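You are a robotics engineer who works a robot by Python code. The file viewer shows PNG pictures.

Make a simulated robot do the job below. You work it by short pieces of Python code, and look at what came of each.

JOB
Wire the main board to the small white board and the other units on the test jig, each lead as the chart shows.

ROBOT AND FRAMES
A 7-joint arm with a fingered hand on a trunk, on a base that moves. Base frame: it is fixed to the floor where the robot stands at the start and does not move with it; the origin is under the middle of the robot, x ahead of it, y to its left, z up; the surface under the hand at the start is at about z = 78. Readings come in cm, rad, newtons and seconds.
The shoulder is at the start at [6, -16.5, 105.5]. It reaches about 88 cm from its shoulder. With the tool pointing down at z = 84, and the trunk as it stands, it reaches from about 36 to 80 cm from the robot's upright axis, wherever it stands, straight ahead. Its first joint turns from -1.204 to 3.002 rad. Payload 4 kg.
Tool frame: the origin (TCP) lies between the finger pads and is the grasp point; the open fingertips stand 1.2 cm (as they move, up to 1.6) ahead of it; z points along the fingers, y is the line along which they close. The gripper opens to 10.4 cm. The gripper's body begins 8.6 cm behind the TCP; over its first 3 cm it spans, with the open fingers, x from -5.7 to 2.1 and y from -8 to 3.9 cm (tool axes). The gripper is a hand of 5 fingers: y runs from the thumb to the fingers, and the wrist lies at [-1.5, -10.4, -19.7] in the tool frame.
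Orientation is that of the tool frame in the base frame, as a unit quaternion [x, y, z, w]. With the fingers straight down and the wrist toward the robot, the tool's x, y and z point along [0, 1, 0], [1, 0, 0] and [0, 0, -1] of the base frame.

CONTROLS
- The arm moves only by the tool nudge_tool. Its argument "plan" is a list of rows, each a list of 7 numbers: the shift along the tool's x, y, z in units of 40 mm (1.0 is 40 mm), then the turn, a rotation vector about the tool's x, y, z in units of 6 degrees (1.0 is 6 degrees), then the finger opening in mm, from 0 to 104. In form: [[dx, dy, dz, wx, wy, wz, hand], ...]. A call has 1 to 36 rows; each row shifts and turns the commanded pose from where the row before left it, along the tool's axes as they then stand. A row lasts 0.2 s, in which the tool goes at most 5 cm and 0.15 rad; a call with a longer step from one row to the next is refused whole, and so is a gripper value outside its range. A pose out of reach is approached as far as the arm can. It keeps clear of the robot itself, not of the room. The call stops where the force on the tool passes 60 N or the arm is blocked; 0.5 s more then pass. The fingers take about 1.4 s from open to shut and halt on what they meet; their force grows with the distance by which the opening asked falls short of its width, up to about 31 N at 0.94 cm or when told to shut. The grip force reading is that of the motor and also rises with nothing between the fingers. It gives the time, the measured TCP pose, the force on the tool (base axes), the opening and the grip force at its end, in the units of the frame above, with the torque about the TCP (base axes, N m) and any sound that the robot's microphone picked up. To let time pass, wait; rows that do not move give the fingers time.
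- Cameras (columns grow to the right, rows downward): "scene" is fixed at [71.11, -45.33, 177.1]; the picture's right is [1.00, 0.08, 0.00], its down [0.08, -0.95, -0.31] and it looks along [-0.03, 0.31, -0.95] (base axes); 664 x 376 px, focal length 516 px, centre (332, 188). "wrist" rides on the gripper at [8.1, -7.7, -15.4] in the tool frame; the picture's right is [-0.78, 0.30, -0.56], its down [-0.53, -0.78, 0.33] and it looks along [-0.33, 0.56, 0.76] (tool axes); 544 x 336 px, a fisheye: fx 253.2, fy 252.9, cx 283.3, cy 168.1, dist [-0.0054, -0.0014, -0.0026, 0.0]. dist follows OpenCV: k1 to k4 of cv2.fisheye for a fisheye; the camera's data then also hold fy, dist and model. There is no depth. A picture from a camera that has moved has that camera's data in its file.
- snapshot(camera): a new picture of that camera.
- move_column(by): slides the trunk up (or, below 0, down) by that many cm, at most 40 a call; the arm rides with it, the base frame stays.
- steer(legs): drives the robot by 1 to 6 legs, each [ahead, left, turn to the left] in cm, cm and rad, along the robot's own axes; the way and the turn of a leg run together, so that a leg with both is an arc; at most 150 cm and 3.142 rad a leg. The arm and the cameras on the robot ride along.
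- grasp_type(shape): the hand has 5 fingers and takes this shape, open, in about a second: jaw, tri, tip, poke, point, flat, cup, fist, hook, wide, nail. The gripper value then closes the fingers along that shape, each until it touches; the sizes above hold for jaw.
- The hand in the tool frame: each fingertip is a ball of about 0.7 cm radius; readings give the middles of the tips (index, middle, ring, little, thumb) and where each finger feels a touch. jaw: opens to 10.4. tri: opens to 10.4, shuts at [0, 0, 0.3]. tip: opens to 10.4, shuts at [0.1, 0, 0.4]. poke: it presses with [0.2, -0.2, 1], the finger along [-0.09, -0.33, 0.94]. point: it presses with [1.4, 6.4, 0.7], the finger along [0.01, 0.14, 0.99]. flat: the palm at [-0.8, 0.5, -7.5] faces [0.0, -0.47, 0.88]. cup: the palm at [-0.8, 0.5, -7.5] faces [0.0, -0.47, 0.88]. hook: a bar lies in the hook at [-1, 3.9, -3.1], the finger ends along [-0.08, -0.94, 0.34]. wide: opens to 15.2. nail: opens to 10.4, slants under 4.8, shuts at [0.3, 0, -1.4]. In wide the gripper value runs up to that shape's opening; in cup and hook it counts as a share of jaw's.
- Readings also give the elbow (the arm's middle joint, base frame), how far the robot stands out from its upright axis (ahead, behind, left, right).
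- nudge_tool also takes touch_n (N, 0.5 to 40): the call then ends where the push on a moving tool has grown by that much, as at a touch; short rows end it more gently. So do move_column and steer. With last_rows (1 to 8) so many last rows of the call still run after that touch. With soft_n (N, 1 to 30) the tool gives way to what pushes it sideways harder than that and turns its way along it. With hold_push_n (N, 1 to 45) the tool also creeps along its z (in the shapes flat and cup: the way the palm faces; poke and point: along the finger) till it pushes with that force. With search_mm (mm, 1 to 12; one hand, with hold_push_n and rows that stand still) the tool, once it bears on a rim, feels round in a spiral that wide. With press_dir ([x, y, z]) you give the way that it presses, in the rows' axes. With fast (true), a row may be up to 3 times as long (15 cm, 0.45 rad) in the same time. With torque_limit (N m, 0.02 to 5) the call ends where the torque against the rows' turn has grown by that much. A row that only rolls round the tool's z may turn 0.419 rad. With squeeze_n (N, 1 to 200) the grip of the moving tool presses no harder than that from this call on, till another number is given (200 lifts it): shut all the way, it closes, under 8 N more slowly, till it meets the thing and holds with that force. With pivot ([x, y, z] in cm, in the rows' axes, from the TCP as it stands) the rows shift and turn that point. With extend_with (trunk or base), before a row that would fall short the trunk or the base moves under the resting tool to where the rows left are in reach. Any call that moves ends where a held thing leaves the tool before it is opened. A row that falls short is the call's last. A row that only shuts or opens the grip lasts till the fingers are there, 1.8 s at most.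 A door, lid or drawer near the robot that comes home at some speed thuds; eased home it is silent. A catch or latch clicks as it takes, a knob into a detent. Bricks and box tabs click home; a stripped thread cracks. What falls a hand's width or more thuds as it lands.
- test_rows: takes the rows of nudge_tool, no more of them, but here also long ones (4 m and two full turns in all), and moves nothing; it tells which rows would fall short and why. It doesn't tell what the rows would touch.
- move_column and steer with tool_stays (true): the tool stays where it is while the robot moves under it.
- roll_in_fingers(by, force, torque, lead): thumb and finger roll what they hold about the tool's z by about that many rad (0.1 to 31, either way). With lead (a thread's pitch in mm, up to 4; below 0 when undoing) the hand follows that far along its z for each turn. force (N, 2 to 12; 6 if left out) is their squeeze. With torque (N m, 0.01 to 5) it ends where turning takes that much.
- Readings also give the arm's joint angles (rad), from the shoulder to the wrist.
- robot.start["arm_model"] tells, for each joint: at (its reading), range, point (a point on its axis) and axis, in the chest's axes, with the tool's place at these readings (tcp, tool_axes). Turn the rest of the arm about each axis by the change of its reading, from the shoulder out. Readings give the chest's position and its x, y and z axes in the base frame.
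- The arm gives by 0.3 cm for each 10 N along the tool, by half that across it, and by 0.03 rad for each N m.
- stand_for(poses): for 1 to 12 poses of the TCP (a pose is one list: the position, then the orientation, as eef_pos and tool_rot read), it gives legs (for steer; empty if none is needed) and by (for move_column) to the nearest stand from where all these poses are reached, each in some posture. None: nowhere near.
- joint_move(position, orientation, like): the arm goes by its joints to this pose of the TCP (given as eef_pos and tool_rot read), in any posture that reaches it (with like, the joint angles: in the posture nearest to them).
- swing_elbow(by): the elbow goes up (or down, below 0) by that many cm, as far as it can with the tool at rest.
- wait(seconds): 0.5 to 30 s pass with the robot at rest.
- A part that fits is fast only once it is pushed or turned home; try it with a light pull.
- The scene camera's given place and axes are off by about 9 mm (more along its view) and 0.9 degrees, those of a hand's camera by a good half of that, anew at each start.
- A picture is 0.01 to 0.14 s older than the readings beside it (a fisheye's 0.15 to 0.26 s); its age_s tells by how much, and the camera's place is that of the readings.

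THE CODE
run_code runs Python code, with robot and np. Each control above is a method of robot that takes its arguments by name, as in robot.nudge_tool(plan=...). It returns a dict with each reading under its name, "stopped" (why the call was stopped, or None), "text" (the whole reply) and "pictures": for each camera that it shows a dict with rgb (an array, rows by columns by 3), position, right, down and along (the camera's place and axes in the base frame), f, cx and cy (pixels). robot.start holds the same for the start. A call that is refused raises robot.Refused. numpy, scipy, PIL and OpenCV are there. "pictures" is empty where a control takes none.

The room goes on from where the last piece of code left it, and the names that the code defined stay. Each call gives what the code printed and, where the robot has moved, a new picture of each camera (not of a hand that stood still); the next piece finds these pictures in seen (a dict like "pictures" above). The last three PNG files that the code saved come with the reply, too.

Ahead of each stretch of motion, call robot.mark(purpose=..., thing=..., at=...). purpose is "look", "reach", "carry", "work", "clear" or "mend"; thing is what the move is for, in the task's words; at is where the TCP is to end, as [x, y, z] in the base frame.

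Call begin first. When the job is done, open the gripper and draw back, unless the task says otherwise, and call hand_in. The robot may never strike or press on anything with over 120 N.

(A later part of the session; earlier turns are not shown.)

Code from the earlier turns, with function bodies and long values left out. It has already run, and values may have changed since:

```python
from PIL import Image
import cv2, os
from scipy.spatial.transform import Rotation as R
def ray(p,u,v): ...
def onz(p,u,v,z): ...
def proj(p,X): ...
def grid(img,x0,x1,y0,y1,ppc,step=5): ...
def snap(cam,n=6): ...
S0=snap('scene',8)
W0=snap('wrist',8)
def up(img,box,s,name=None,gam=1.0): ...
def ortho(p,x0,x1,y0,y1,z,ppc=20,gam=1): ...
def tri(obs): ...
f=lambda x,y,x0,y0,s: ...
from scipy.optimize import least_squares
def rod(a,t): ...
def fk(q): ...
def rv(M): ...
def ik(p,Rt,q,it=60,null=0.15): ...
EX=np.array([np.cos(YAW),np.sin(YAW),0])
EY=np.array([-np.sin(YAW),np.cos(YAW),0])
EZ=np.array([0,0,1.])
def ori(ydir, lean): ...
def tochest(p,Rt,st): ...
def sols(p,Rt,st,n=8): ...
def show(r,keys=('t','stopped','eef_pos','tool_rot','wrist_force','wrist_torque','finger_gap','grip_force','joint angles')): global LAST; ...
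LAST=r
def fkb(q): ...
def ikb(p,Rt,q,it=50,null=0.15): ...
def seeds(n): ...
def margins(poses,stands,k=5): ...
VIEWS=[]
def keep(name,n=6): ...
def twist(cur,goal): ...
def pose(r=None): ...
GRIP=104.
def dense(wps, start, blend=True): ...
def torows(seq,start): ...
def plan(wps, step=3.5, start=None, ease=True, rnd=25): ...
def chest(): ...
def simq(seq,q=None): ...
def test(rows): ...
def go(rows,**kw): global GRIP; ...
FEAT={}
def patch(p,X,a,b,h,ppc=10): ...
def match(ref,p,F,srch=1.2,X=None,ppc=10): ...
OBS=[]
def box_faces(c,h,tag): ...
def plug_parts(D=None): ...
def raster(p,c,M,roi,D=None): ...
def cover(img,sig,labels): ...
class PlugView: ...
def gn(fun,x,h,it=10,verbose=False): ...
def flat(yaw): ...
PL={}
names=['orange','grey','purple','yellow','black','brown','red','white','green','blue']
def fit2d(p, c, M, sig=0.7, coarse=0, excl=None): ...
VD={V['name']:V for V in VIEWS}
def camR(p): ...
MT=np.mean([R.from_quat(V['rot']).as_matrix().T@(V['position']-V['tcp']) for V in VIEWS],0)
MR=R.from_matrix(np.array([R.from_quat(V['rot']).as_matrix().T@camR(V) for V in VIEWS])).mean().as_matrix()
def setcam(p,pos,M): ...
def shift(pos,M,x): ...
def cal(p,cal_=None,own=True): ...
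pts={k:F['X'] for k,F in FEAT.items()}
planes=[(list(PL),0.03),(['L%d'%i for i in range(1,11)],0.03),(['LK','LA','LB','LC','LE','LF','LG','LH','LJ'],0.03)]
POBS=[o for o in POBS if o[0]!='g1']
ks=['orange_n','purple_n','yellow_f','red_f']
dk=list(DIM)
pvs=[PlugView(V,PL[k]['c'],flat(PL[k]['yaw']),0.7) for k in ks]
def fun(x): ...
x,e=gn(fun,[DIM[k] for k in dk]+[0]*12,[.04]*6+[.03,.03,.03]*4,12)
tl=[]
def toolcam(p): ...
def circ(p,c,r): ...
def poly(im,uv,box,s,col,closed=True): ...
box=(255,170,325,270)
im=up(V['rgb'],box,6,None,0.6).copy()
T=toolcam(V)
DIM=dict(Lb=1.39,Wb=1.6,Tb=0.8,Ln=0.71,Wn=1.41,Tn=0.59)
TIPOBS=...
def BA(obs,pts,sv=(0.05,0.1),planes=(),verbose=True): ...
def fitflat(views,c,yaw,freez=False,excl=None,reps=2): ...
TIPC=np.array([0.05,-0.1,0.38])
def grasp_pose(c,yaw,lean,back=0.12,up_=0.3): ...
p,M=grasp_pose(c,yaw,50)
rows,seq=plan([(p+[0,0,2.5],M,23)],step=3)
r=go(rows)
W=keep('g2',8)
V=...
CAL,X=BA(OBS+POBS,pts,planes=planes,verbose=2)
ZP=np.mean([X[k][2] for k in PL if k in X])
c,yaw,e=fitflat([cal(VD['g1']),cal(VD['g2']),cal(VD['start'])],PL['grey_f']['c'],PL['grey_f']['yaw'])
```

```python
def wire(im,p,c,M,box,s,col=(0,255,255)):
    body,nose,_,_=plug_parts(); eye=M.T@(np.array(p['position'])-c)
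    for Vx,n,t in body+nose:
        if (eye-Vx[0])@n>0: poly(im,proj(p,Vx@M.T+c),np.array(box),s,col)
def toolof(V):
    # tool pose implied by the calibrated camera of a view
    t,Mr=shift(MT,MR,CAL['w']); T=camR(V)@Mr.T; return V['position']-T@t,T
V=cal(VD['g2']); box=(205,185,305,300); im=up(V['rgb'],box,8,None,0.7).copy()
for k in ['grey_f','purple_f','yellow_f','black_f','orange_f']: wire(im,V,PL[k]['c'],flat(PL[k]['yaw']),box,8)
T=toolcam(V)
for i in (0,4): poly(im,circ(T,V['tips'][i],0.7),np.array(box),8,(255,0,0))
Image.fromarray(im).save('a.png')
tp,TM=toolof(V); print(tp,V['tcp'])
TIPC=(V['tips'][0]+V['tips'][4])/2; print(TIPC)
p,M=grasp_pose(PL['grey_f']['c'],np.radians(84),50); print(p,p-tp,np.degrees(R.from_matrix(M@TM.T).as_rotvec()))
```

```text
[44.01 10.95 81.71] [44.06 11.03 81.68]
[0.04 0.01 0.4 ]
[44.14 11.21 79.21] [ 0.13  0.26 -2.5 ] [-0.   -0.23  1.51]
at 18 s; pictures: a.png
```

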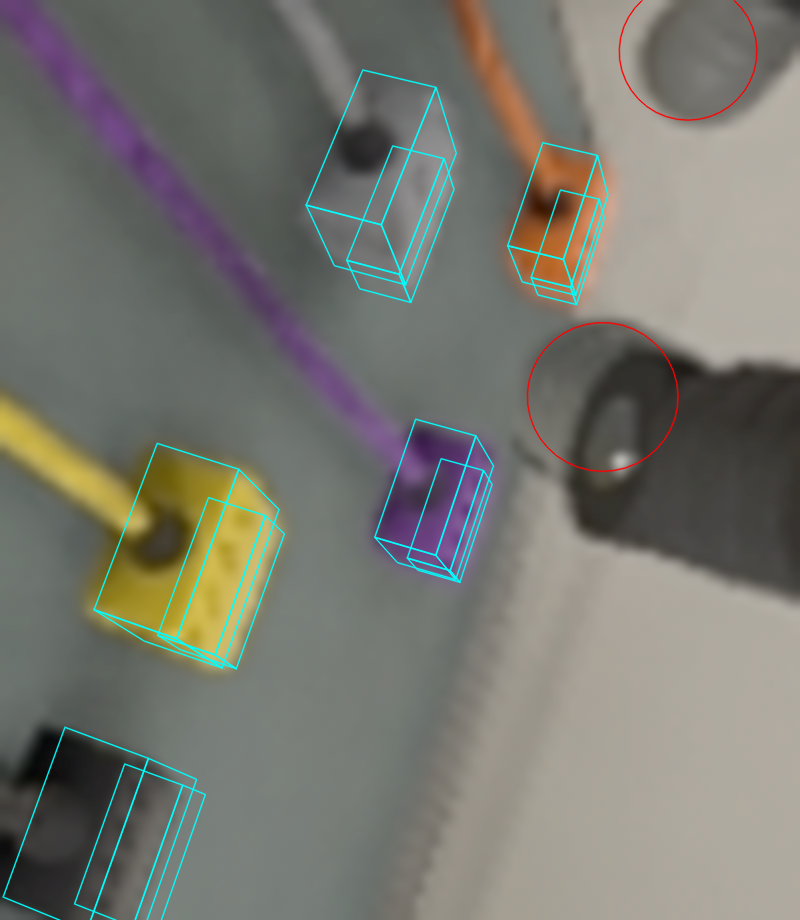

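```python
def rel(wps,frm,**kw):
    return plan(wps,start=(frm[0],frm[1],GRIP),**kw)[0]
rows=rel([(p+[0,0,1.0],M,23),(p+[0,0,-0.35],M,23)],(tp,TM),step=0.5,ease=False,rnd=3)
r=go(rows,touch_n=2); print(r['text'])
W=keep('g3',6); up(W['rgb'],(240,150,340,280),8,'a.png',0.7)
```

```text
{'t': 19.7, 'stopped': "stopped in row 6: the force on the tool changed by as much as was asked; the commanded pose now lies on the row's line, as far along as the tool got", 'eef_pos': [44.06, 11.44, 79.03], 'tool_rot': [-0.605, 0.674, 0.281, 0.316], 'wrist_force': [0.0, 0.2, 1.1], 'wrist_torque': [-0.01, -0.02, -0.03], 'finger_gap': 2.3, 'grip_force': 0.0, 'joint angles': [0.819, 0.312, -1.218, 1.07, 0.281, -0.346, -0.394]}
t: 19.7
eef_pos: [44.06, 11.44, 79.03]
tool_rot: [-0.605, 0.674, 0.281, 0.316]
wrist_force: [0.0, 0.2, 1.1]
wrist_torque: [-0.01, -0.02, -0.03]
finger_gap: 2.3
grip_force: 0.0
shape: tip
fingertips: [[0.16, 1.92, 0.48], [-0.93, -0.42, -4.7], [-2.53, -0.64, -5.64], [-3.62, -0.81, -6.2], [-0.07, -1.9, 0.32]]
joint angles: [0.819, 0.312, -1.218, 1.07, 0.281, -0.346, -0.394]
elbow: [75.66, -24.52, 103.01]
joints allow a turn about the tool's z of: [0.698, -1.571]
trunk travel left (down, up): [-74.2, 16.8]
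robot x, y, heading: [56.72, -58.77, 1.75]
stands out: [73.3, 24.0, 24.0, 33.2]
chest position: [56.61, -58.41, 124.71]
chest axes: [[-0.1789, 0.9839, -0.0027], [-0.9839, -0.1789, 0.0016], [0.0011, 0.003, 1.0]]
stopped in row 6: the force on the tool changed by as much as was asked; the commanded pose now lies on the row's line, as far along as the tool got
at 20 s; pictures: scene, wrist, a.png
```

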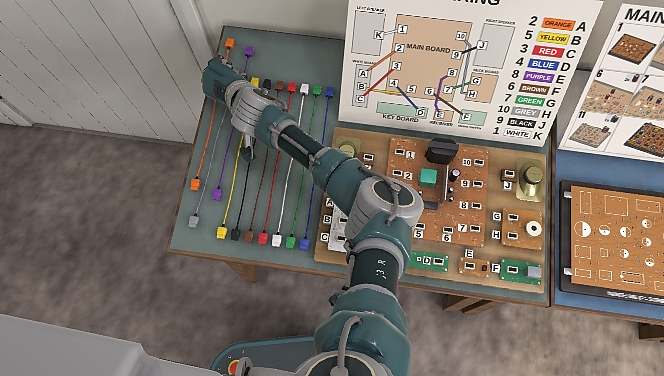

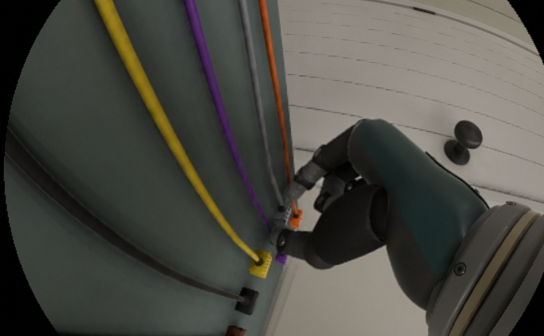

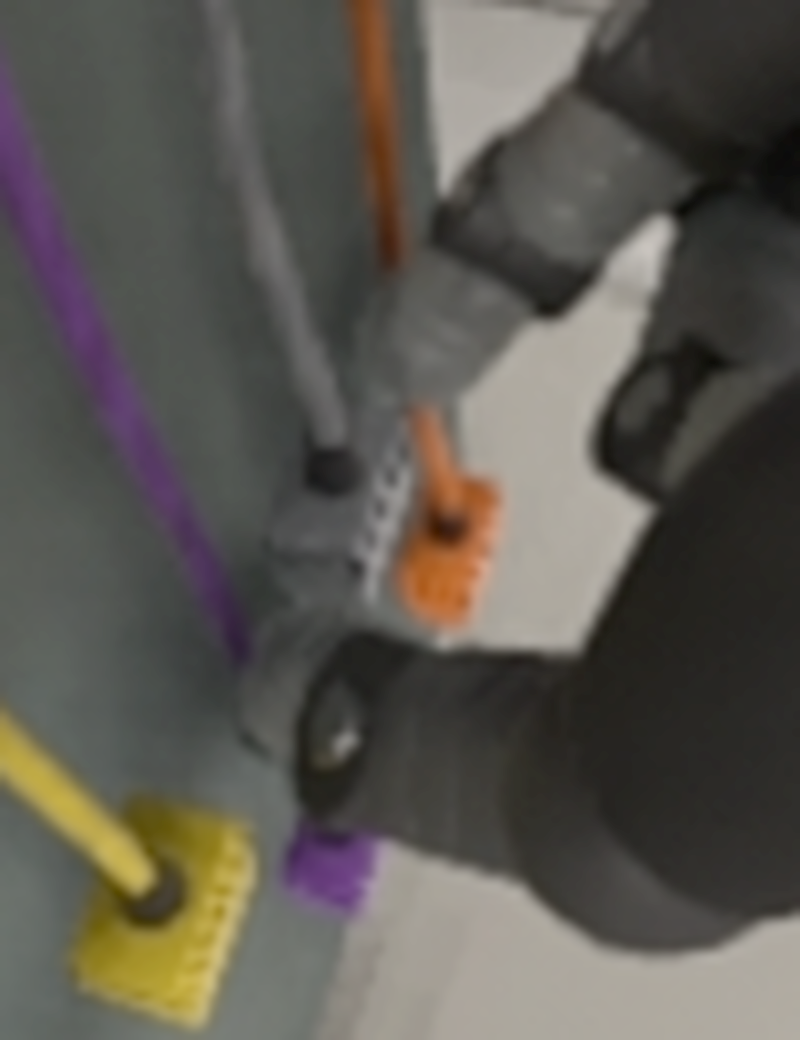

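```python
r=go([[0,0,0,0,0,0,0]],squeeze_n=18); print(r['text'].split('shape')[1][:330])
W=keep('g4',6); a=up(W['rgb'],(250,160,330,270),8,None,0.7)
robot.mark(purpose='carry',thing='grey lead',at=[104,-20,83])
p0,M0=pose()
r=go(plan([(p0+[0,-0.3,2.5],M0,0)],step=0.8)[0]); print(r['text'].split('shape')[1][:330])
W=keep('g5',8); b=up(W['rgb'],(250,160,330,270),8,None,0.7)
Image.fromarray(np.hstack([a,b])).save('a.png')
```

```text
{'t': 20.8, 'stopped': None, 'eef_pos': [43.95, 11.26, 79.24], 'tool_rot': [-0.606, 0.674, 0.282, 0.316], 'wrist_force': [0.8, 0.2, 4.0], 'wrist_torque': [0.03, 0.05, 0.0], 'finger_gap': 0.23, 'grip_force': 17.8, 'joint angles': [0.817, 0.312, -1.215, 1.073, 0.278, -0.346, -0.393]}
: tip
fingertips: [[0.15, 1.06, 0.48], [-0.86, -0.42, -4.91], [-2.47, -0.71, -5.67], [-3.59, -0.82, -6.27], [-0.28, -1.47, 0.38]]
touch: [[0.09, 0.82, 0.58], -, -, -, [-0.06, -0.83, 0.38]]
joint angles: [0.817, 0.312, -1.215, 1.073, 0.278, -0.346, -0.393]
elbow: [75.82, -24.44, 102.69]
joints allow a turn about the tool's z of: 
{'t': 22.5, 'stopped': None, 'eef_pos': [43.99, 11.03, 81.62], 'tool_rot': [-0.606, 0.674, 0.28, 0.316], 'wrist_force': [0.2, -0.9, -0.5], 'wrist_torque': [0.01, 0.01, 0.02], 'finger_gap': 0.16, 'grip_force': 8.2, 'joint angles': [0.836, 0.354, -1.215, 1.175, 0.3, -0.421, -0.389]}
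: tip
fingertips: [[0.15, 1.06, 0.48], [-0.87, -0.28, -5.79], [-2.51, -0.45, -6.64], [-3.69, -0.52, -7.17], [-0.28, -1.47, 0.38]]
touch: [[0.01, 0.66, 0.52], -, -, -, [-0.13, -0.88, 0.36]]
joint angles: [0.836, 0.354, -1.215, 1.175, 0.3, -0.421, -0.389]
elbow: [76.93, -23.78, 103.29]
joints allow a turn about the tool's z of: [0
at 23 s; pictures: scene, wrist, a.png
```

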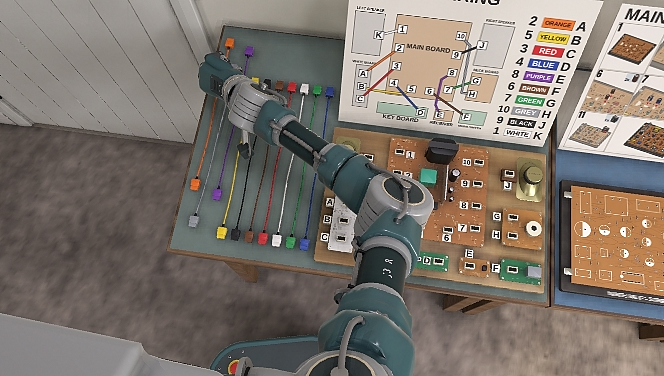

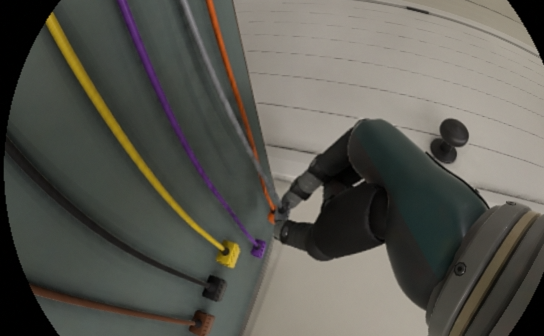

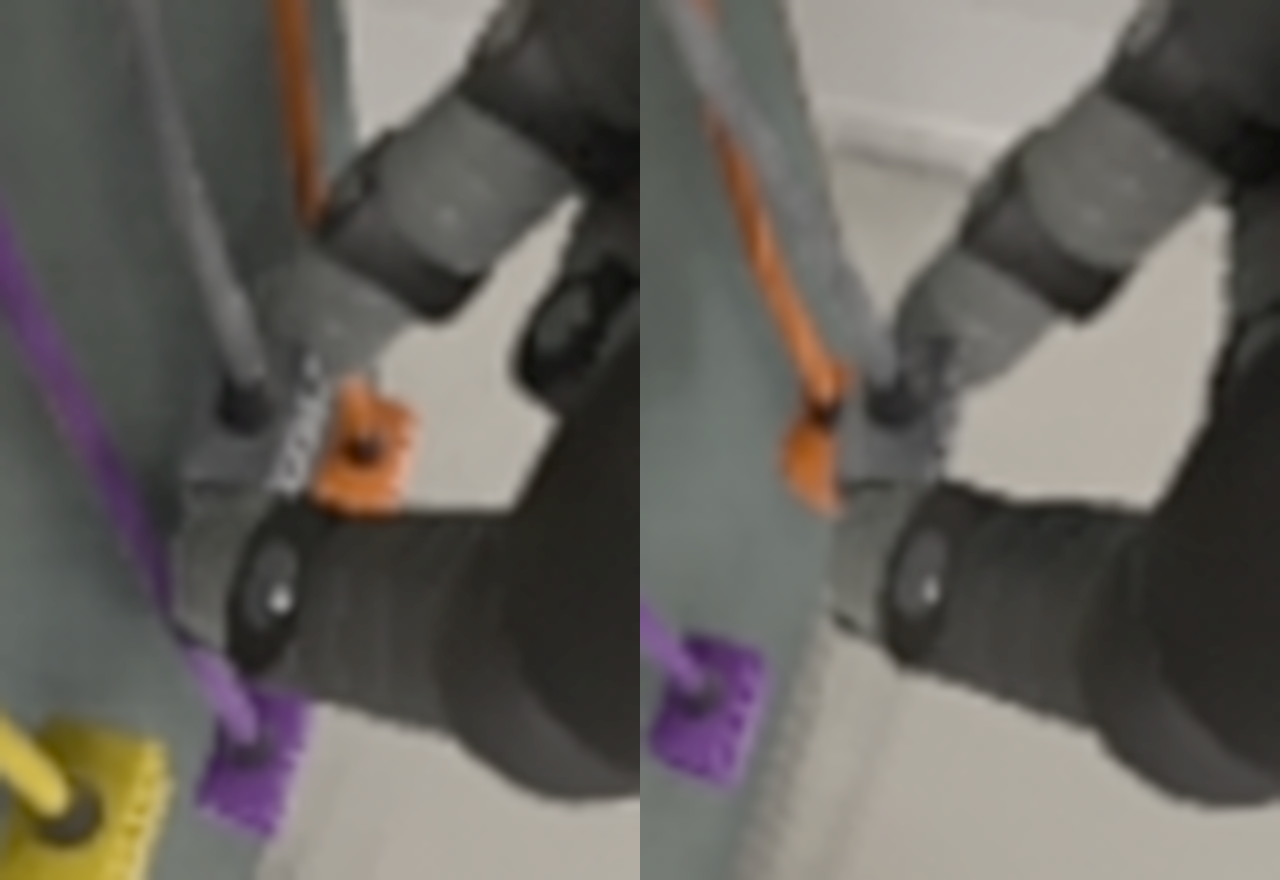

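```python
rows,seq=plan([((44.5,7.5,91),ori(-EX,38),0),((45,0,98),ori(-EX,20),0)],step=3)
r=go(rows); print(r['text'].split('shape')[1][:230])
W=keep('g6',6); a=up(W['rgb'],(250,160,330,270),8,None,0.7); b=up(W['rgb'],(0,0,400,293),3,None,0.7)
Image.fromarray(np.hstack([a[:879],b[:879]])).save('a.png')
```

```text
{'t': 24.9, 'stopped': None, 'eef_pos': [44.98, 0.11, 97.93], 'tool_rot': [-0.678, 0.715, 0.117, 0.126], 'wrist_force': [-0.8, -0.2, -0.5], 'wrist_torque': [0.01, -0.01, 0.02], 'finger_gap': 0.13, 'grip_force': 8.1, 'joint angles': [1.176, 0.59, -1.246, 1.663, 1.18, -0.976, -0.44]}
: tip
fingertips: [[0.22, 1.11, 0.62], [-0.93, -0.2, -5.94], [-2.54, -0.37, -6.54], [-3.69, -0.52, -7.17], [0.19, -1.41, 0.41]]
touch: [[0.1, 0.72, 0.52], -, -, -, [0.16, -0.84, 0.44]]
joint angles: [1.176, 0.59, -1.246, 1.663, 1.
at 25 s; pictures: scene, wrist, a.png
```

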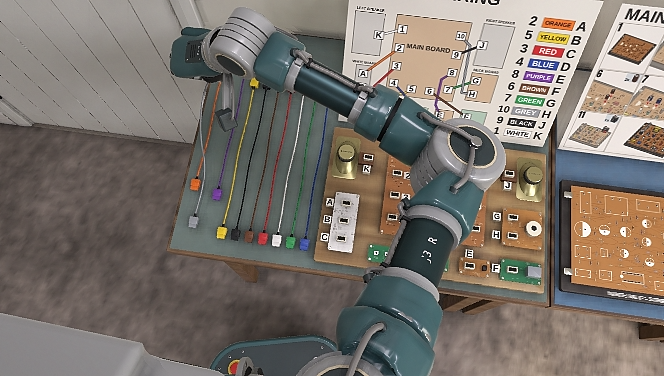

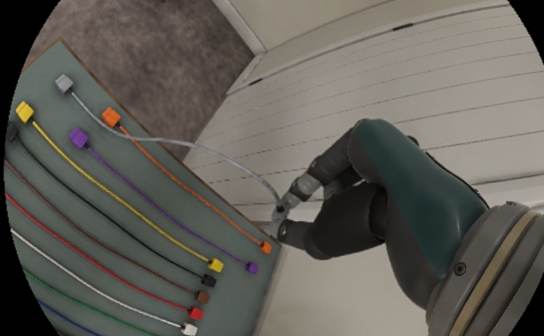

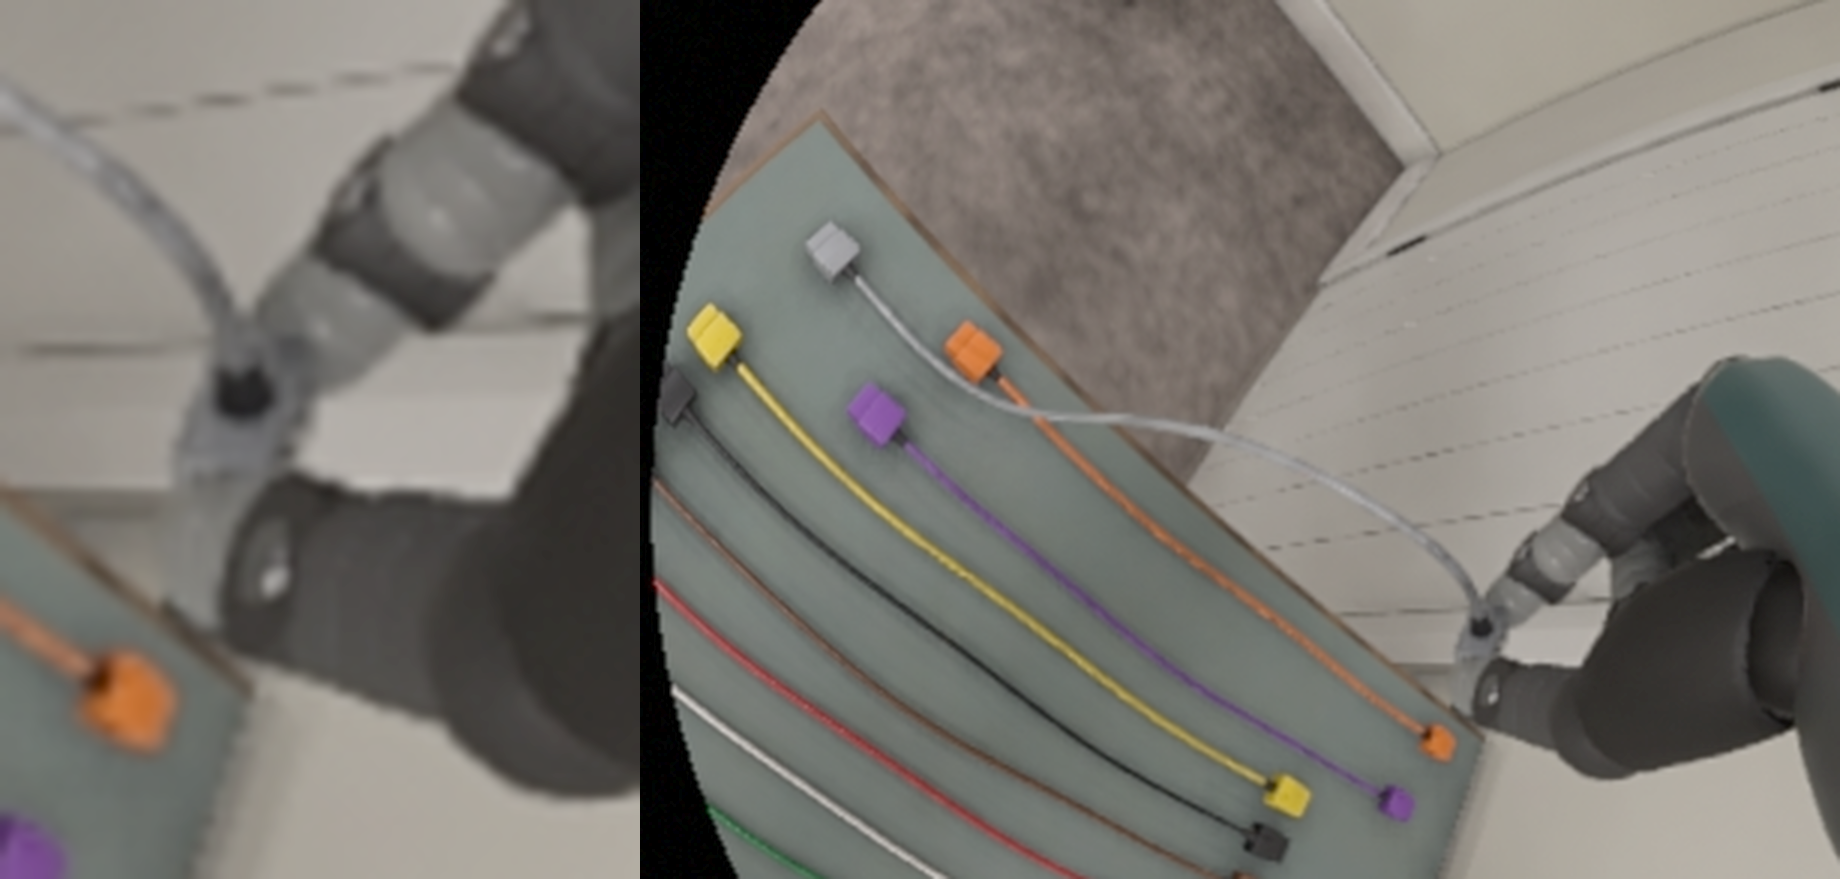

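```python
VD['g6']=VIEWS[-1]; V=cal(VD['g6'])
for k in ['purple_f','yellow_f','black_f','brown_f','orange_f','red_f','purple_n','orange_n','yellow_n']:
    uv=proj(V,PL[k]['c']); m,e,c,pv=fit2d(V,PL[k]['c'],flat(PL[k]['yaw']),0.7,coarse=1); POBS.append(('g6',k,m,0.3)); print(k,m-uv,round(e,1),end='; ')
POBS=[o for o in POBS if not(o[0]=='g2' and o[1] in('brown_f','black_f'))]
CAL,X=BA(OBS+POBS,pts,planes=planes,verbose=2); pts.update(X)
ZP=np.mean([X[k][2] for k in PL if k in X]); print('ZP',ZP)
for k in PL:
    if k in X: PL[k]['c']=X[k]
V=cal(VD['g6'])
cp=[(1480,625),(1470,590),(1440,552),(1380,510),(1300,467),(1210,435),(1130,420),(1060,416),(1000,403),(950,372),(900,328),(857,280)]
tp,TM=toolof(V); a=tp+TM@TIPC; b=onz(V,*f(832-640,252,0,0,3),ZP); print(a,b,PL['grey_n']['c'])
h=(b-a)*[1,1,0]; h/=np.linalg.norm(h); nn=np.cross(h,EZ); C3=[]
for u,v in cp:
    d=ray(V,*f(u-640,v,0,0,3)); o=V['position']; x=o+d*((a-o)@nn)/(d@nn); C3.append([(x-a)@h,x[2]])
C3=np.array(C3); print(C3.T, np.linalg.norm(np.diff(C3,axis=0),axis=1).sum())
print([round(np.linalg.norm(PL[n+'_f']['c']-PL[n+'_n']['c']),1) for n in names])
```

```text
purple_f [-1.08 -0.08] 3.5; yellow_f [-0.95 -0.44] 6.7; black_f [-1.61 -0.47] 4.4; brown_f [-2.22  0.01] 5.7; orange_f [-1.05 -0.2 ] 4.8; red_f [-1.52 -0.33] 7.4; purple_n [-0.81 -1.82] 5.2; orange_n [-0.53 -1.68] 9.9; yellow_n [ 0.81 -1.88] 9.4; cost 58.9 n 145 w [-0.35  0.05 -0.31 -0.12 -0.04  0.04] +- [0.05 0.06 0.08 0.13 0.09 0.12] s [-0.56 -0.4   1.61  0.47 -0.33 -0.1 ]
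  drive1 26 med res 0.26 [ 0.03 -0.01 -0.03  0.01  0.    0.02]
  drive2 9 med res 0.11 [ 0.01  0.01 -0.02 -0.07  0.   -0.04]
  g1 10 med res 0.08 [-0.02  0.03 -0.01 -0.14 -0.05  0.04]
  g2 4 med res 0.26 [ 0.03 -0.06  0.01  0.13  0.01 -0.01]
  g6 9 med res 0.16 [ 0.01  0.03  0.01  0.05  0.04 -0.25]
  start 25 med res 0.10 [-0.02  0.    0.   -0.03 -0.03  0.08]
  up 22 med res 0.13 [-0.01  0.01  0.04  0.    0.06  0.05]
  scene 40 med res 0.11 
ZP 78.6014168828151
[44.97  0.24 97.56] [ 40.86 -21.09  78.6 ] [ 40.87 -20.65  78.79]
[[ 0.47  1.79  3.14  4.65  6.3   7.88  9.18 10.37 11.98 14.15 16.95 19.86]
 [97.29 97.83 97.81 97.01 95.61 93.4  90.59 87.07 83.73 81.67 80.14 79.26]] 29.111242265668945
[np.float64(32.4), np.float64(32.3), np.float64(32.4), np.float64(32.5), np.float64(32.5), np.float64(32.5), np.float64(32.5), np.float64(32.5), np.float64(32.6), np.float64(32.6)]
at 25 s; pictures: none, as the robot has not moved
```

```python
from scipy.optimize import minimize
NS=24; LC=30.6; DS=LC/NS
def rodsolve(p0,t0,Lg,end=None,mp=8.,floor=None,T0=None):
    # p0,t0: start point and tangent; end=(p1,t1) clamps the far end; floor(P)->heights
    k=Lg**3/DS; t0=np.array(t0,float)
    def E(x):
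        U=x.reshape(-1,3); nr=np.linalg.norm(U,axis=1,keepdims=True); T=U/nr; P=p0+np.cumsum(T,0)*DS
        A=np.vstack([t0,T]+([end[1]] if end else [])); d=np.diff(A,axis=0)
        e=0.5*k*(d**2).sum()+DS*P[:,2].sum(); gA=np.zeros_like(A); gA[1:]+=k*d; gA[:-1]-=k*d; gT=gA[1:NS+1].copy()
        gP=np.zeros_like(P); gP[:,2]=DS
        if end: e+=100*((P[-1]-end[0])**2).sum(); gP[-1]+=200*(P[-1]-end[0])
        else: e+=mp*P[-1,2]; gP[-1,2]+=mp
        if floor is not None:
            pen=np.minimum(P[:,2]-floor(P),0); e+=50*(pen**2).sum(); gP[:,2]+=100*pen
        gT+=DS*np.cumsum(gP[::-1],0)[::-1]
        g=(gT-T*(gT*T).sum(1,keepdims=True))/nr+2*(nr-1)*T*10; e+=10*((nr-1)**2).sum()
        return e,g.ravel()
    s=minimize(E,T0.ravel(),jac=True,method='L-BFGS-B',options=dict(maxiter=3000,maxfun=5000)); U=s.x.reshape(-1,3); T=U/np.linalg.norm(U,axis=1,keepdims=True)
    return np.vstack([p0,p0+np.cumsum(T,0)*DS]),T
t0=np.array([np.cos(np.radians(30)),0,np.sin(np.radians(30))]); T0=np.tile([.7,0,-.7],(NS,1))
im=np.full((600,1500,3),255,np.uint8)
def draw(P,ox,col,i=0): cv2.polylines(im,[np.c_[ox+P[:,i]*14,590-(P[:,2]-62)*14].astype(np.int32)],False,col,2)
for Lg,col in ((4,(255,0,0)),(6,(0,160,0)),(8,(0,0,255)),(11,(200,0,200))):
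    P,T=rodsolve(np.array([0.7,0,97.9]),t0,Lg,end=(np.array([20.7,0,78.9]),np.array([.97,0,-.22])),floor=lambda P:78.3,T0=T0); draw(P,20,col)
    print(Lg,np.mean([np.min(np.linalg.norm(np.array([np.interp(np.linspace(0,NS,300),np.arange(NS+1),P[:,j]) for j in (0,2)]).T-c,axis=1)) for c in C3[1:]]))
    P,T=rodsolve(np.array([0,0,95.]),EZ,Lg,T0=np.array([[np.sin(a),0,np.cos(a)] for a in np.minimum(np.arange(NS)*.3,3)])); draw(P,500,col)
    P,T=rodsolve(np.array([0,0,82.5]),EZ,Lg,end=(np.array([12,0,82.5]),-EZ),floor=lambda P:80.3,T0=np.array([[np.sin(a),0.2*np.cos(a),np.cos(a)] for a in np.linspace(0,np.pi,NS)])); draw(P,900,col); draw(P,1250,col,1)
for c in C3: cv2.circle(im,(int(20+c[0]*14),int(590-(c[1]-62)*14)),4,(0,0,0),-1)
Image.fromarray(im).save('a.png')
```

```text
4 2.4059276294428193
6 1.5116487524589433
8 0.5380583853626505
11 1.187637496073637
at 25 s; pictures: a.png
```

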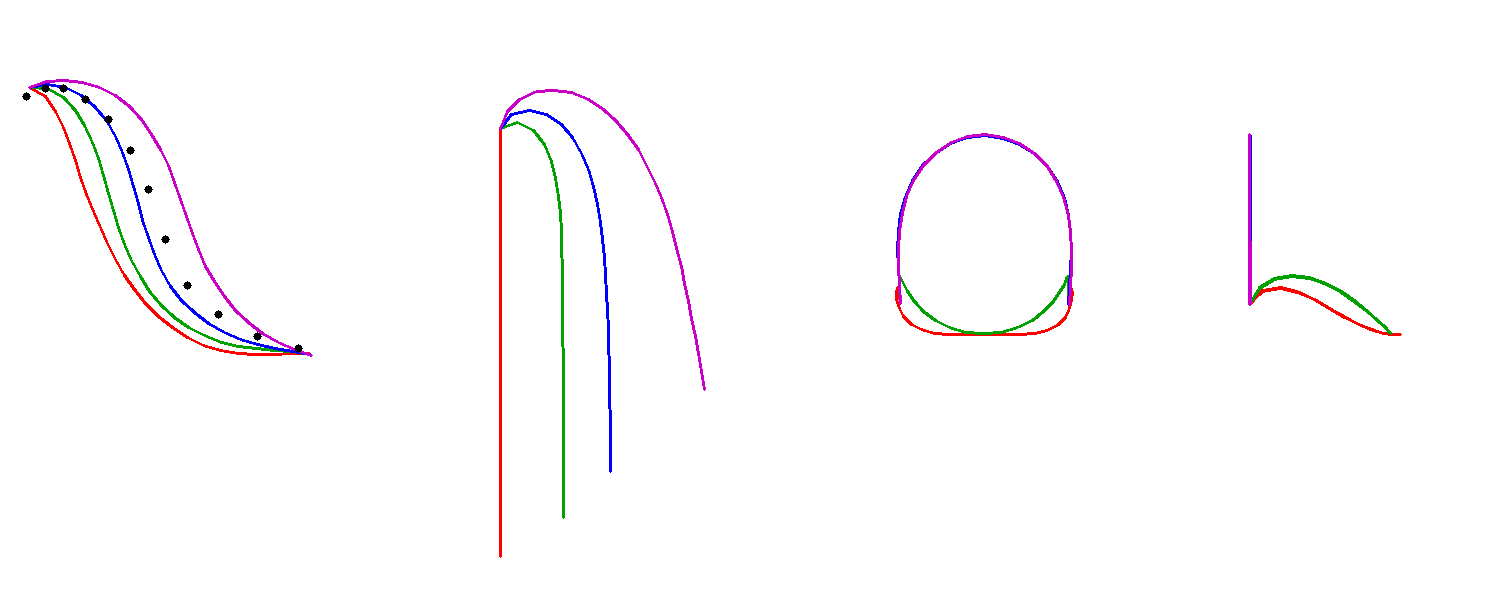

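```python
LG=9.
im=np.full((600,1500,3),255,np.uint8)
for th,col in ((0,(255,0,0)),(20,(0,160,0)),(40,(0,0,255)),(90,(200,0,200))):
    t0=np.array([np.sin(np.radians(th)),0,np.cos(np.radians(th))])
    for mp in (4,12):
        P,T=rodsolve(np.array([0,0,98.]),t0,LG,mp=mp,T0=np.array([[np.sin(a),0,np.cos(a)] for a in np.minimum(np.radians(th)+np.arange(NS)*.3,3)])); draw(P,50,col); print(th,mp,P[-1]+2*T[-1]-P[0],end='; ')
print()
def roty(deg): return rod(EY,np.radians(deg))
def rotx(deg): return rod(EX,np.radians(deg))
def rotz(deg): return rod(EZ,np.radians(deg))
RINS=ori(EX,-40)
def mkpath(zc,ym):
    return [((42.5,-9,106),ori(-EX,5),0),((48,-10,zc),rotz(-20)@ori(-EX,-5),0),((72,ym,zc),ori(EY,-10),0),((90,-17,zc-1),roty(-25)@rotz(45)@RINS,0),((103,-20,zc-3),roty(-18)@RINS,0)]
for zc,ym in ((113,-10),):
    rows,seq=plan(mkpath(zc,ym),step=4); print(len(rows))
    test(rows[:36])
    for dz,dy in ((0,0),(16,0),(16,-10)):
        s2=[(P-[0,dy,dz],N,g) for P,N,g in seq]
        o=simq(s2); print(dz,dy,[round(x[2],1) if x[1]<.5 else -1 for x in o[::2]],o[-1][0])
```

```text
0 4 [ 11.14   0.   -24.02]; 0 12 [  9.16   0.   -25.39]; 20 4 [ 10.54   0.   -25.73]; 20 12 [  8.71   0.   -26.81]; 40 4 [  9.71   0.   -27.27]; 40 12 [  8.06   0.   -28.1 ]; 90 4 [  6.85   0.   -30.34]; 90 12 [  5.72   0.   -30.69]; 
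30
TEST 30 would fall short: row 20, 21, 22, 23, 25 (row 20: joint 4 at its end (1 is at the shoulder); short by 1.0 cm and 0.052 rad; the last pose is in reach with the trunk moved by 5.0 cm; with extend_with the robot looks for a place from which the rows are in reach)
fingertips at the last pose, as now bent (base frame): [[104.4, -19.8, 109.7], [101.5, -24.6, 113.4], [101.4, -26.2, 112.8], [101.3, -27.5, 112.4], [101.9, -19.7, 109.0]]
0 0 [np.float64(0.8), np.float64(0.8), np.float64(0.7), np.float64(0.6), np.float64(0.5), np.float64(0.4), np.float64(0.3), np.float64(0.2), np.float64(0.2), np.float64(0.0), -1, -1, -1, -1, -1] [ 1.48  2.11 -1.71  2.51  0.26 -1.57  2.48]
16 0 [np.float64(0.9), np.float64(0.9), np.float64(0.8), np.float64(0.6), np.float64(0.5), np.float64(0.4), np.float64(0.3), np.float64(0.2), np.float64(0.2), np.float64(0.1), np.float64(0.0), np.float64(0.0), np.float64(0.1), np.float64(0.0), -1] [ 1.09  1.76 -2.01  2.28 -0.08 -1.58  3.  ]
16 -10 [np.float64(0.7), np.float64(0.8), np.float64(0.9), np.float64(1.0), np.float64(0.9), np.float64(0.7), np.float64(0.7), np.float64(0.6), np.float64(0.5), np.float64(0.4), np.float64(0.3), np.float64(0.3), np.float64(0.3), np.float64(0.2), np.float64(0.1)] [ 0.51  1.57 -1.23  2.06  0.09 -1.53  2.96]
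at 25 s; pictures: scene, wrist
```

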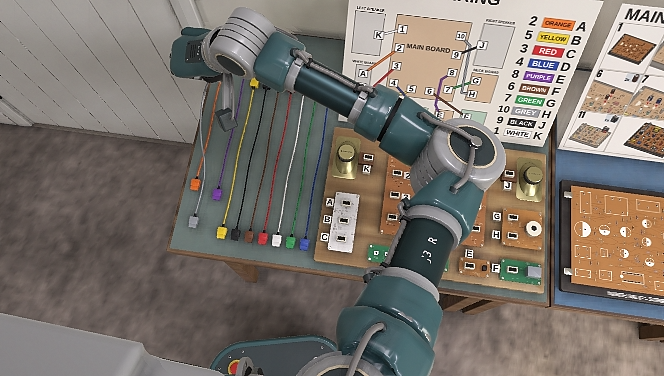

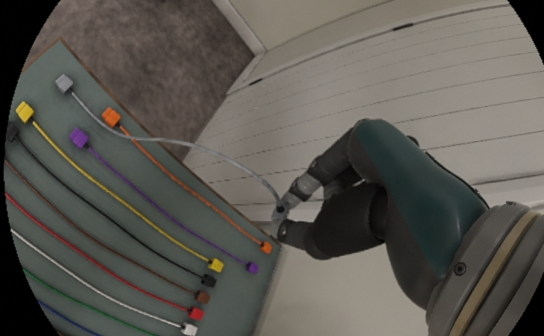

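```python
poses={'farB':((65,9,79),ori(-EX,50)),'farO':((42,19,79),ori(-EX,50)),'farP':((46,17,79),ori(-EX,50)),'farY':((49,10,79),ori(-EX,50)),
'near2':((63,-23,79),ori(-EX,-40)),'near2o':((40,-13,79),ori(-EX,-40)),
'K':((75,-6,82),RINS),'C':((71,-23,82),RINS),'4':((80,-18,82),RINS),'D':((89,-26,82),RINS),'J':((103,-8,82),RINS),'F':((103,-27,82),RINS),
'hi4':((80,-18,108),RINS),'hi7':((96,-19,108),RINS),'hiH':((103,-20,108),RINS),'hiJ':((103,-8,108),RINS)}
print('               ',' '.join('%6s'%k for k in poses))
zs=(108,122,138)
base=[(x,y,np.radians(h)) for h in (70,85,100) for x in (35,45,55) for y in (-58,-66)]
M=margins(list(poses.values()),[(*b,z) for b in base for z in zs],6).reshape(len(base),len(zs),-1)
for st,m in zip(base,M): print('%4d %4d %4d '%(st[0],st[1],round(np.degrees(st[2]))),' '.join(('%5.2f'%v.max()+'lmh'[v.argmax()]) if v.max()>=0 else '     -' for v in m.T))
```

```text
farB   farO   farP   farY  near2 near2o      K      C      4      D      J      F    hi4    hi7    hiH    hiJ
  35  -58   70   0.96l  0.33l  0.49l  0.65l  0.40m  0.45l  0.71m  0.47h  0.75h  0.90h  0.96l  0.93h  0.29l  0.73h  0.94h  1.07h
  35  -66   70   0.09l      -      -  0.47l  0.20l      -  0.59m  0.55m  0.69h  0.64h  0.87l  1.16m  0.56h  0.85h  1.04h  0.84m
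  45  -58   70   0.82l  0.11l  0.32l  0.60l  0.61l  0.29l  0.56m  0.58h  0.59h  0.64h  0.95m  0.77h  0.26h  0.47h  0.62h  0.81h
  45  -66   70   0.58l      -      -  0.33l  0.35l      -  0.57m  0.56h  0.55h  0.57m  0.86m  0.84m  0.42h  0.66h  0.78h  0.75h
  55  -58   70   0.69l      -  0.06l  0.39l  0.62l  0.04l  0.34m  0.40m  0.49h  0.60h  0.83m  0.83h  0.24h  0.29h  0.38h  0.64h
  55  -66   70   0.44l      -      -  0.08l  0.42m      -  0.38m  0.39m  0.47h  0.55h  0.74m  0.61m  0.35h  0.53h  0.61h  0.70h
  35  -58   85   1.23l  0.78l  0.91l  1.05l  0.46m  0.66m  0.55m  0.46h  0.66h  0.36m  0.86l  0.93h  0.25h  0.65h  0.86h  0.89h
  35  -66   85   0.76l      -  0.23l  0.90l  0.34m  0.36l  0.52l  0.58h  0.69m  0.80h  1.03l  1.01m  0.49h  0.59l  0.93h  1.01h
  45  -58   85   1.09m  0.60l  0.71l  0.92l  0.61l  0.55l  0.40h  0.40h  0.46h  0.67h  1.03m  0.75h  0.14h  0.38h  0.54h  0.79h
  45  -66   85   0.88l      -  0.12l  0.77l  0.53m  0.36l  0.47h  0.48h  0.48m  0.63h  0.96m  0.90h  0.37h  0.58h  0.63h  0.87h
  55  -58   85   0.99l  0.29l  0.51l  0.73l  0.74m  0.45l  0.39h  0.45h  0.52h  0.56h  0.80m  0.59h  0.12h  0.18h  0.29h  0.60h
  55  -66   85   0.90l      -      -  0.55l  0.70m      -  0.45m  0.37h  0.52h  0.49h  0.74m  0.52m  0.35h  0.40h  0.49h  0.64h
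  35  -58  100   1.08l  1.16l  1.18l  1.17m  0.61m  0.78m  0.65h  0.55h  0.45h  0.59h  0.89l  0.79m  0.21h  0.62h  0.59m  0.79h
  35  -66  100   1.00l  0.63l  0.80l  1.17l  0.46m  0.48l  0.69m  0.43h  0.61h  0.63m  1.07l  0.86m  0.40h  0.78h  0.91h  1.04h
  45  -58  100   0.97m  0.98l  1.11l  1.14m  0.77h  0.80m  0.55m  0.33h  0.43h  0.44h  0.91m  0.65h  0.05h  0.33h  0.51h  0.76h
  45  -66  100   1.11l  0.56l  0.80l  1.14l  0.60m  0.63l  0.61h  0.49h  0.63h  0.41m  0.61h  0.70m  0.26h  0.50h  0.67h  0.84h
  55  -58  100   1.10m  0.73l  0.77l  0.97m  0.91h  0.69m  0.40h  0.38h  0.40h  0.47h  0.71m  0.52h  0.00h  0.11h  0.24h  0.49l
  55  -66  100   1.16l  0.09l  0.65l  0.95l  0.79m  0.53l  0.47m  0.37h  0.48h  0.56h  0.55l  0.58h  0.22h  0.31h  0.41h  0.69h
at 25 s; pictures: none, as the robot has not moved
```

```python
robot.mark(purpose='carry',thing='grey lead (better stand for the sockets)',at=[104,-20,83])
cur=LAST['robot x, y, heading']
r=robot.steer(legs=[twist(cur,(39,-64.5,np.radians(96)))],tool_stays=True); show(r); print(r['robot x, y, heading'],r['chest position'])
zc,ym=113,-12
rows,seq=plan(mkpath(zc,ym),step=4); test(rows)
for dz,dy in ((0,0),(13,0)):
    s2=[(P-[0,dy,dz],N,g) for P,N,g in seq]
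    o=simq(s2); print(dz,dy,[round(float(x[2]),1) if x[1]<.5 else -1 for x in o[::2]],o[-1][0])
```

```text
{'t': 29.1, 'stopped': None, 'eef_pos': [44.76, 0.08, 98.01], 'tool_rot': [-0.677, 0.715, 0.12, 0.127], 'wrist_force': [0.0, 0.2, -0.4], 'wrist_torque': [-0.01, 0.0, 0.0], 'finger_gap': 0.03, 'grip_force': 8.0, 'joint angles': [1.157, 0.796, -1.164, 1.494, 1.555, -0.972, -0.979]}
[38.24, -64.72, 1.679] [38.74, -64.21, 124.69]
TEST 30 every row is in reach
fingertips at the last pose, as now bent (base frame): [[104.2, -19.7, 109.9], [101.4, -24.4, 113.5], [101.3, -26.1, 113.0], [101.2, -27.3, 112.6], [101.8, -19.8, 109.1]]
0 0 [1.0, 0.9, 0.7, 0.7, 0.7, 0.7, 0.6, 0.6, 0.6, 0.5, 0.5, 0.5, 0.5, 0.5, 0.6] [ 1.51  1.97 -1.67  1.91  0.35 -1.07  2.25]
13 0 [1.1, 1.0, 0.9, 0.8, 0.7, 0.6, 0.6, 0.6, 0.6, 0.5, 0.5, 0.6, 0.6, 0.4, 0.3] [ 1.4   1.81 -1.99  1.78  0.05 -0.99  2.74]
at 29 s; pictures: scene, wrist
```

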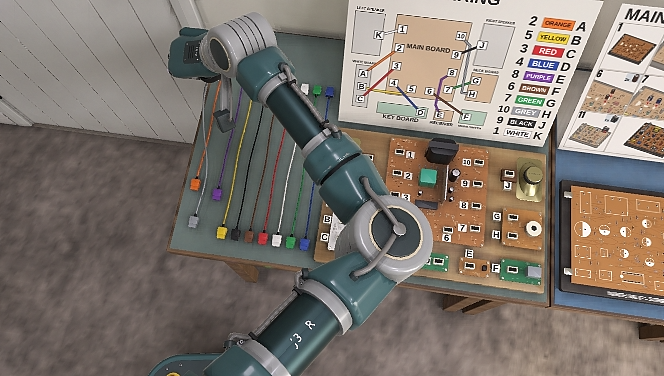

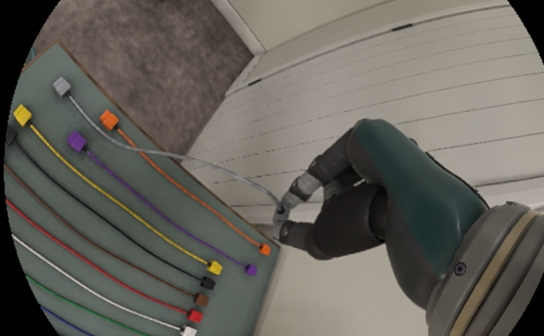

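```python
robot.mark(purpose='carry',thing='grey lead',at=[104,-20,83])
def tips(r=None):
    r=r or LAST; print('tips',r['fingertips'][0],r['fingertips'][4],'touch',r.get('touch'))
print(LAST.keys()); tips()
a=up(snap('wrist',5)['rgb'],(250,160,330,270),8,None,0.7)
rows,seq=plan([((42.5,-9,106),ori(-EX,5),0),((46,-11,113),rotz(-20)@ori(-EX,0),0),((66,-12,114),ori(EY,-8),0)],step=3)
r=go(rows); tips()
W=keep('g7',5); b=up(W['rgb'],(250,160,330,270),8,None,0.7)
Image.fromarray(np.hstack([a,b])).save('a.png')
```

```text
dict_keys(['stopped', 'text', 't', 'eef_pos', 'tool_rot', 'wrist_force', 'wrist_torque', 'finger_gap', 'grip_force', 'shape', 'fingertips', 'touch', 'joint angles', 'elbow', 'trunk travel left (down, up)', 'robot x, y, heading', 'stands out', 'chest position', 'chest axes', 'pictures'])
tips [0.05, 1.1, 0.49] [-0.11, -1.38, 0.35] touch [[-0.06, 0.75, 0.46], None, None, None, [-0.11, -0.89, 0.38]]
{'t': 34.0, 'stopped': None, 'eef_pos': [65.94, -12.07, 113.89], 'tool_rot': [0.029, 0.997, 0.005, -0.07], 'wrist_force': [0.4, 0.7, 0.4], 'wrist_torque': [-0.05, -0.05, -0.01], 'finger_gap': 0.03, 'grip_force': 7.6, 'joint angles': [1.314, 1.47, -1.018, 2.044, 1.33, -1.281, 0.796]}
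tips [0.05, 1.1, 0.49] [-0.17, -1.43, 0.47] touch [[-0.05, 0.76, 0.46], None, None, None, [-0.08, -0.89, 0.37]]
at 37 s; pictures: scene, wrist, a.png
```

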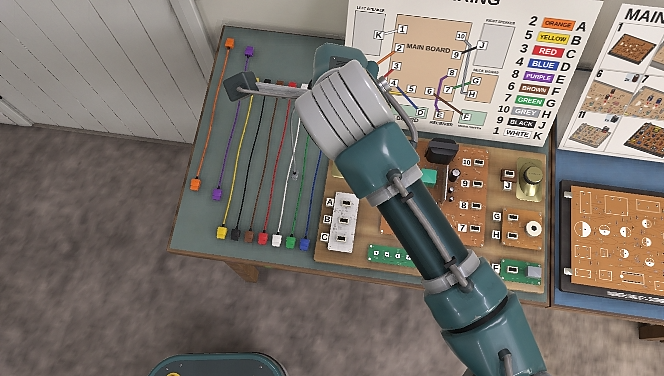

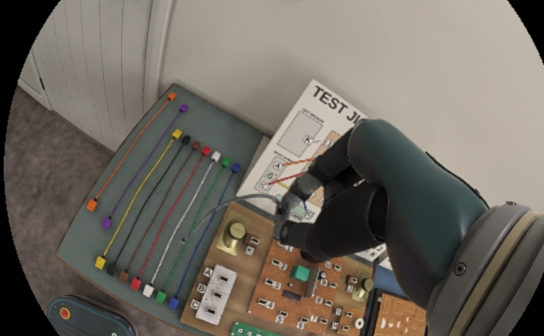

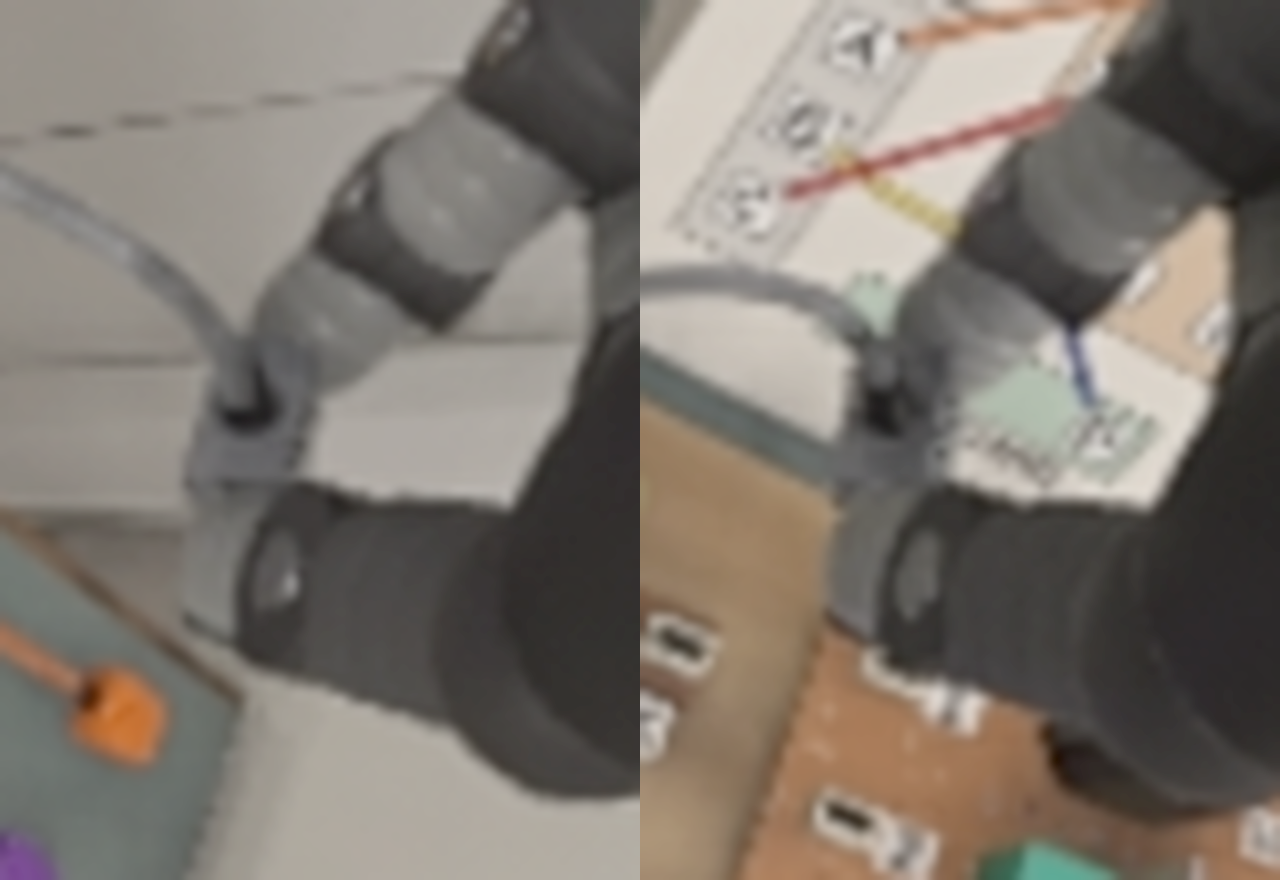

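```python
Ws=[];Ss=[]
for i in range(4):
    Ws.append(robot.snapshot(camera='wrist')['pictures']['wrist']); rr=robot.snapshot(camera='scene'); Ss.append(rr['pictures']['scene']); print(rr.get('t'),end=' ')
a=np.hstack([up(w['rgb'],(160,180,300,270),3,None,0.7) for w in Ws]); b=np.hstack([up(s['rgb'],(260,120,330,190),6) for s in Ss])
Image.fromarray(np.vstack([a,b])).save('a.png')
```

```text
None None None None
at 37 s; pictures: a.png
```

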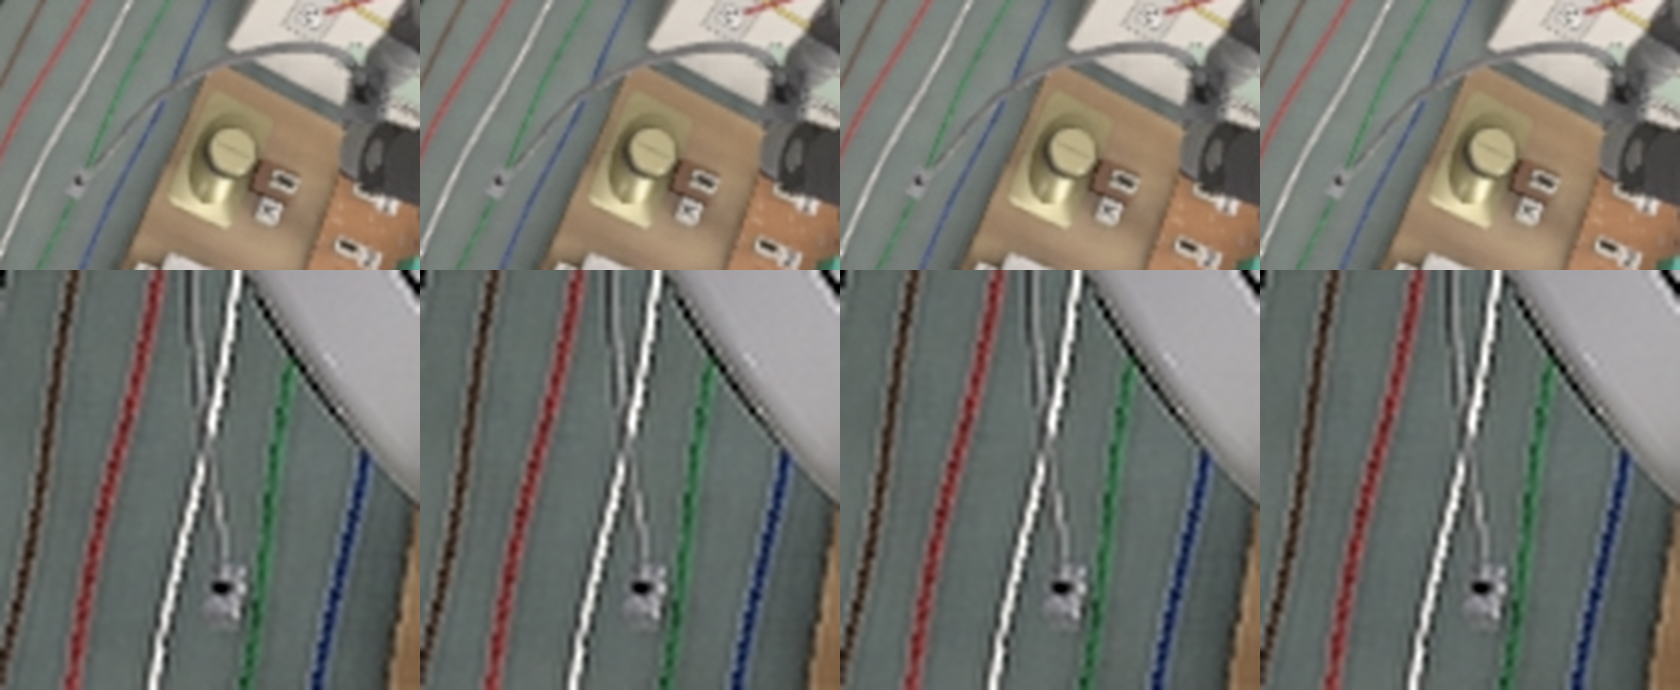

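```python
VIEWS.pop(); W=keep('g7',8); VD['g7']=W
X,res=tri([(cal(W),*f(79,181,160,180,3)),(cal(S0),*f(222,588-270,260,120,6))]); print(X,res)
for k in FEAT:
    if k in pts: FEAT[k]['X']=pts[k]
Sc=cal(S0)
for k in FEAT:
    if k[0]=='L':
        uv=[o[2] for o in OBS if o[0]=='scene' and o[1]==k][0]; z=pts[k][2] if sum(o[1]==k for o in OBS)>1 else 80.35
        pts[k]=FEAT[k]['X']=onz(Sc,*uv,z)
print({k:round(float(pts[k][2]),2) for k in FEAT if k[0]!='c'})
o=ortho(cal(W),64,112,-30,2,80.8,30,0.7); Image.fromarray(grid(o,64,112,-30,2,30)).save('a.png')
```

```text
[ 60.58 -12.11  86.23] [array([ 0.3, -0.1]), array([-0.2,  0.2])]
{'L1': 80.33, 'L2': 80.33, 'L3': 80.33, 'L4': 80.33, 'L5': 80.35, 'L6': 80.35, 'L7': 80.33, 'L8': 80.33, 'L9': 80.35, 'L10': 80.35, 'LK': 80.33, 'LA': 80.34, 'LB': 80.33, 'LC': 80.33, 'LD': 80.35, 'LE': 80.35, 'LF': 80.33, 'LG': 80.33, 'LH': 80.35, 'LJ': 80.35, 'neck': 81.34, 'spkL': 82.17, 'spkR': 80.7, 'k1': 79.3, 'k3': 80.76, 'scr': 79.2, 'scr2': 79.2, 'scr3': 79.2}
at 37 s; pictures: a.png
```

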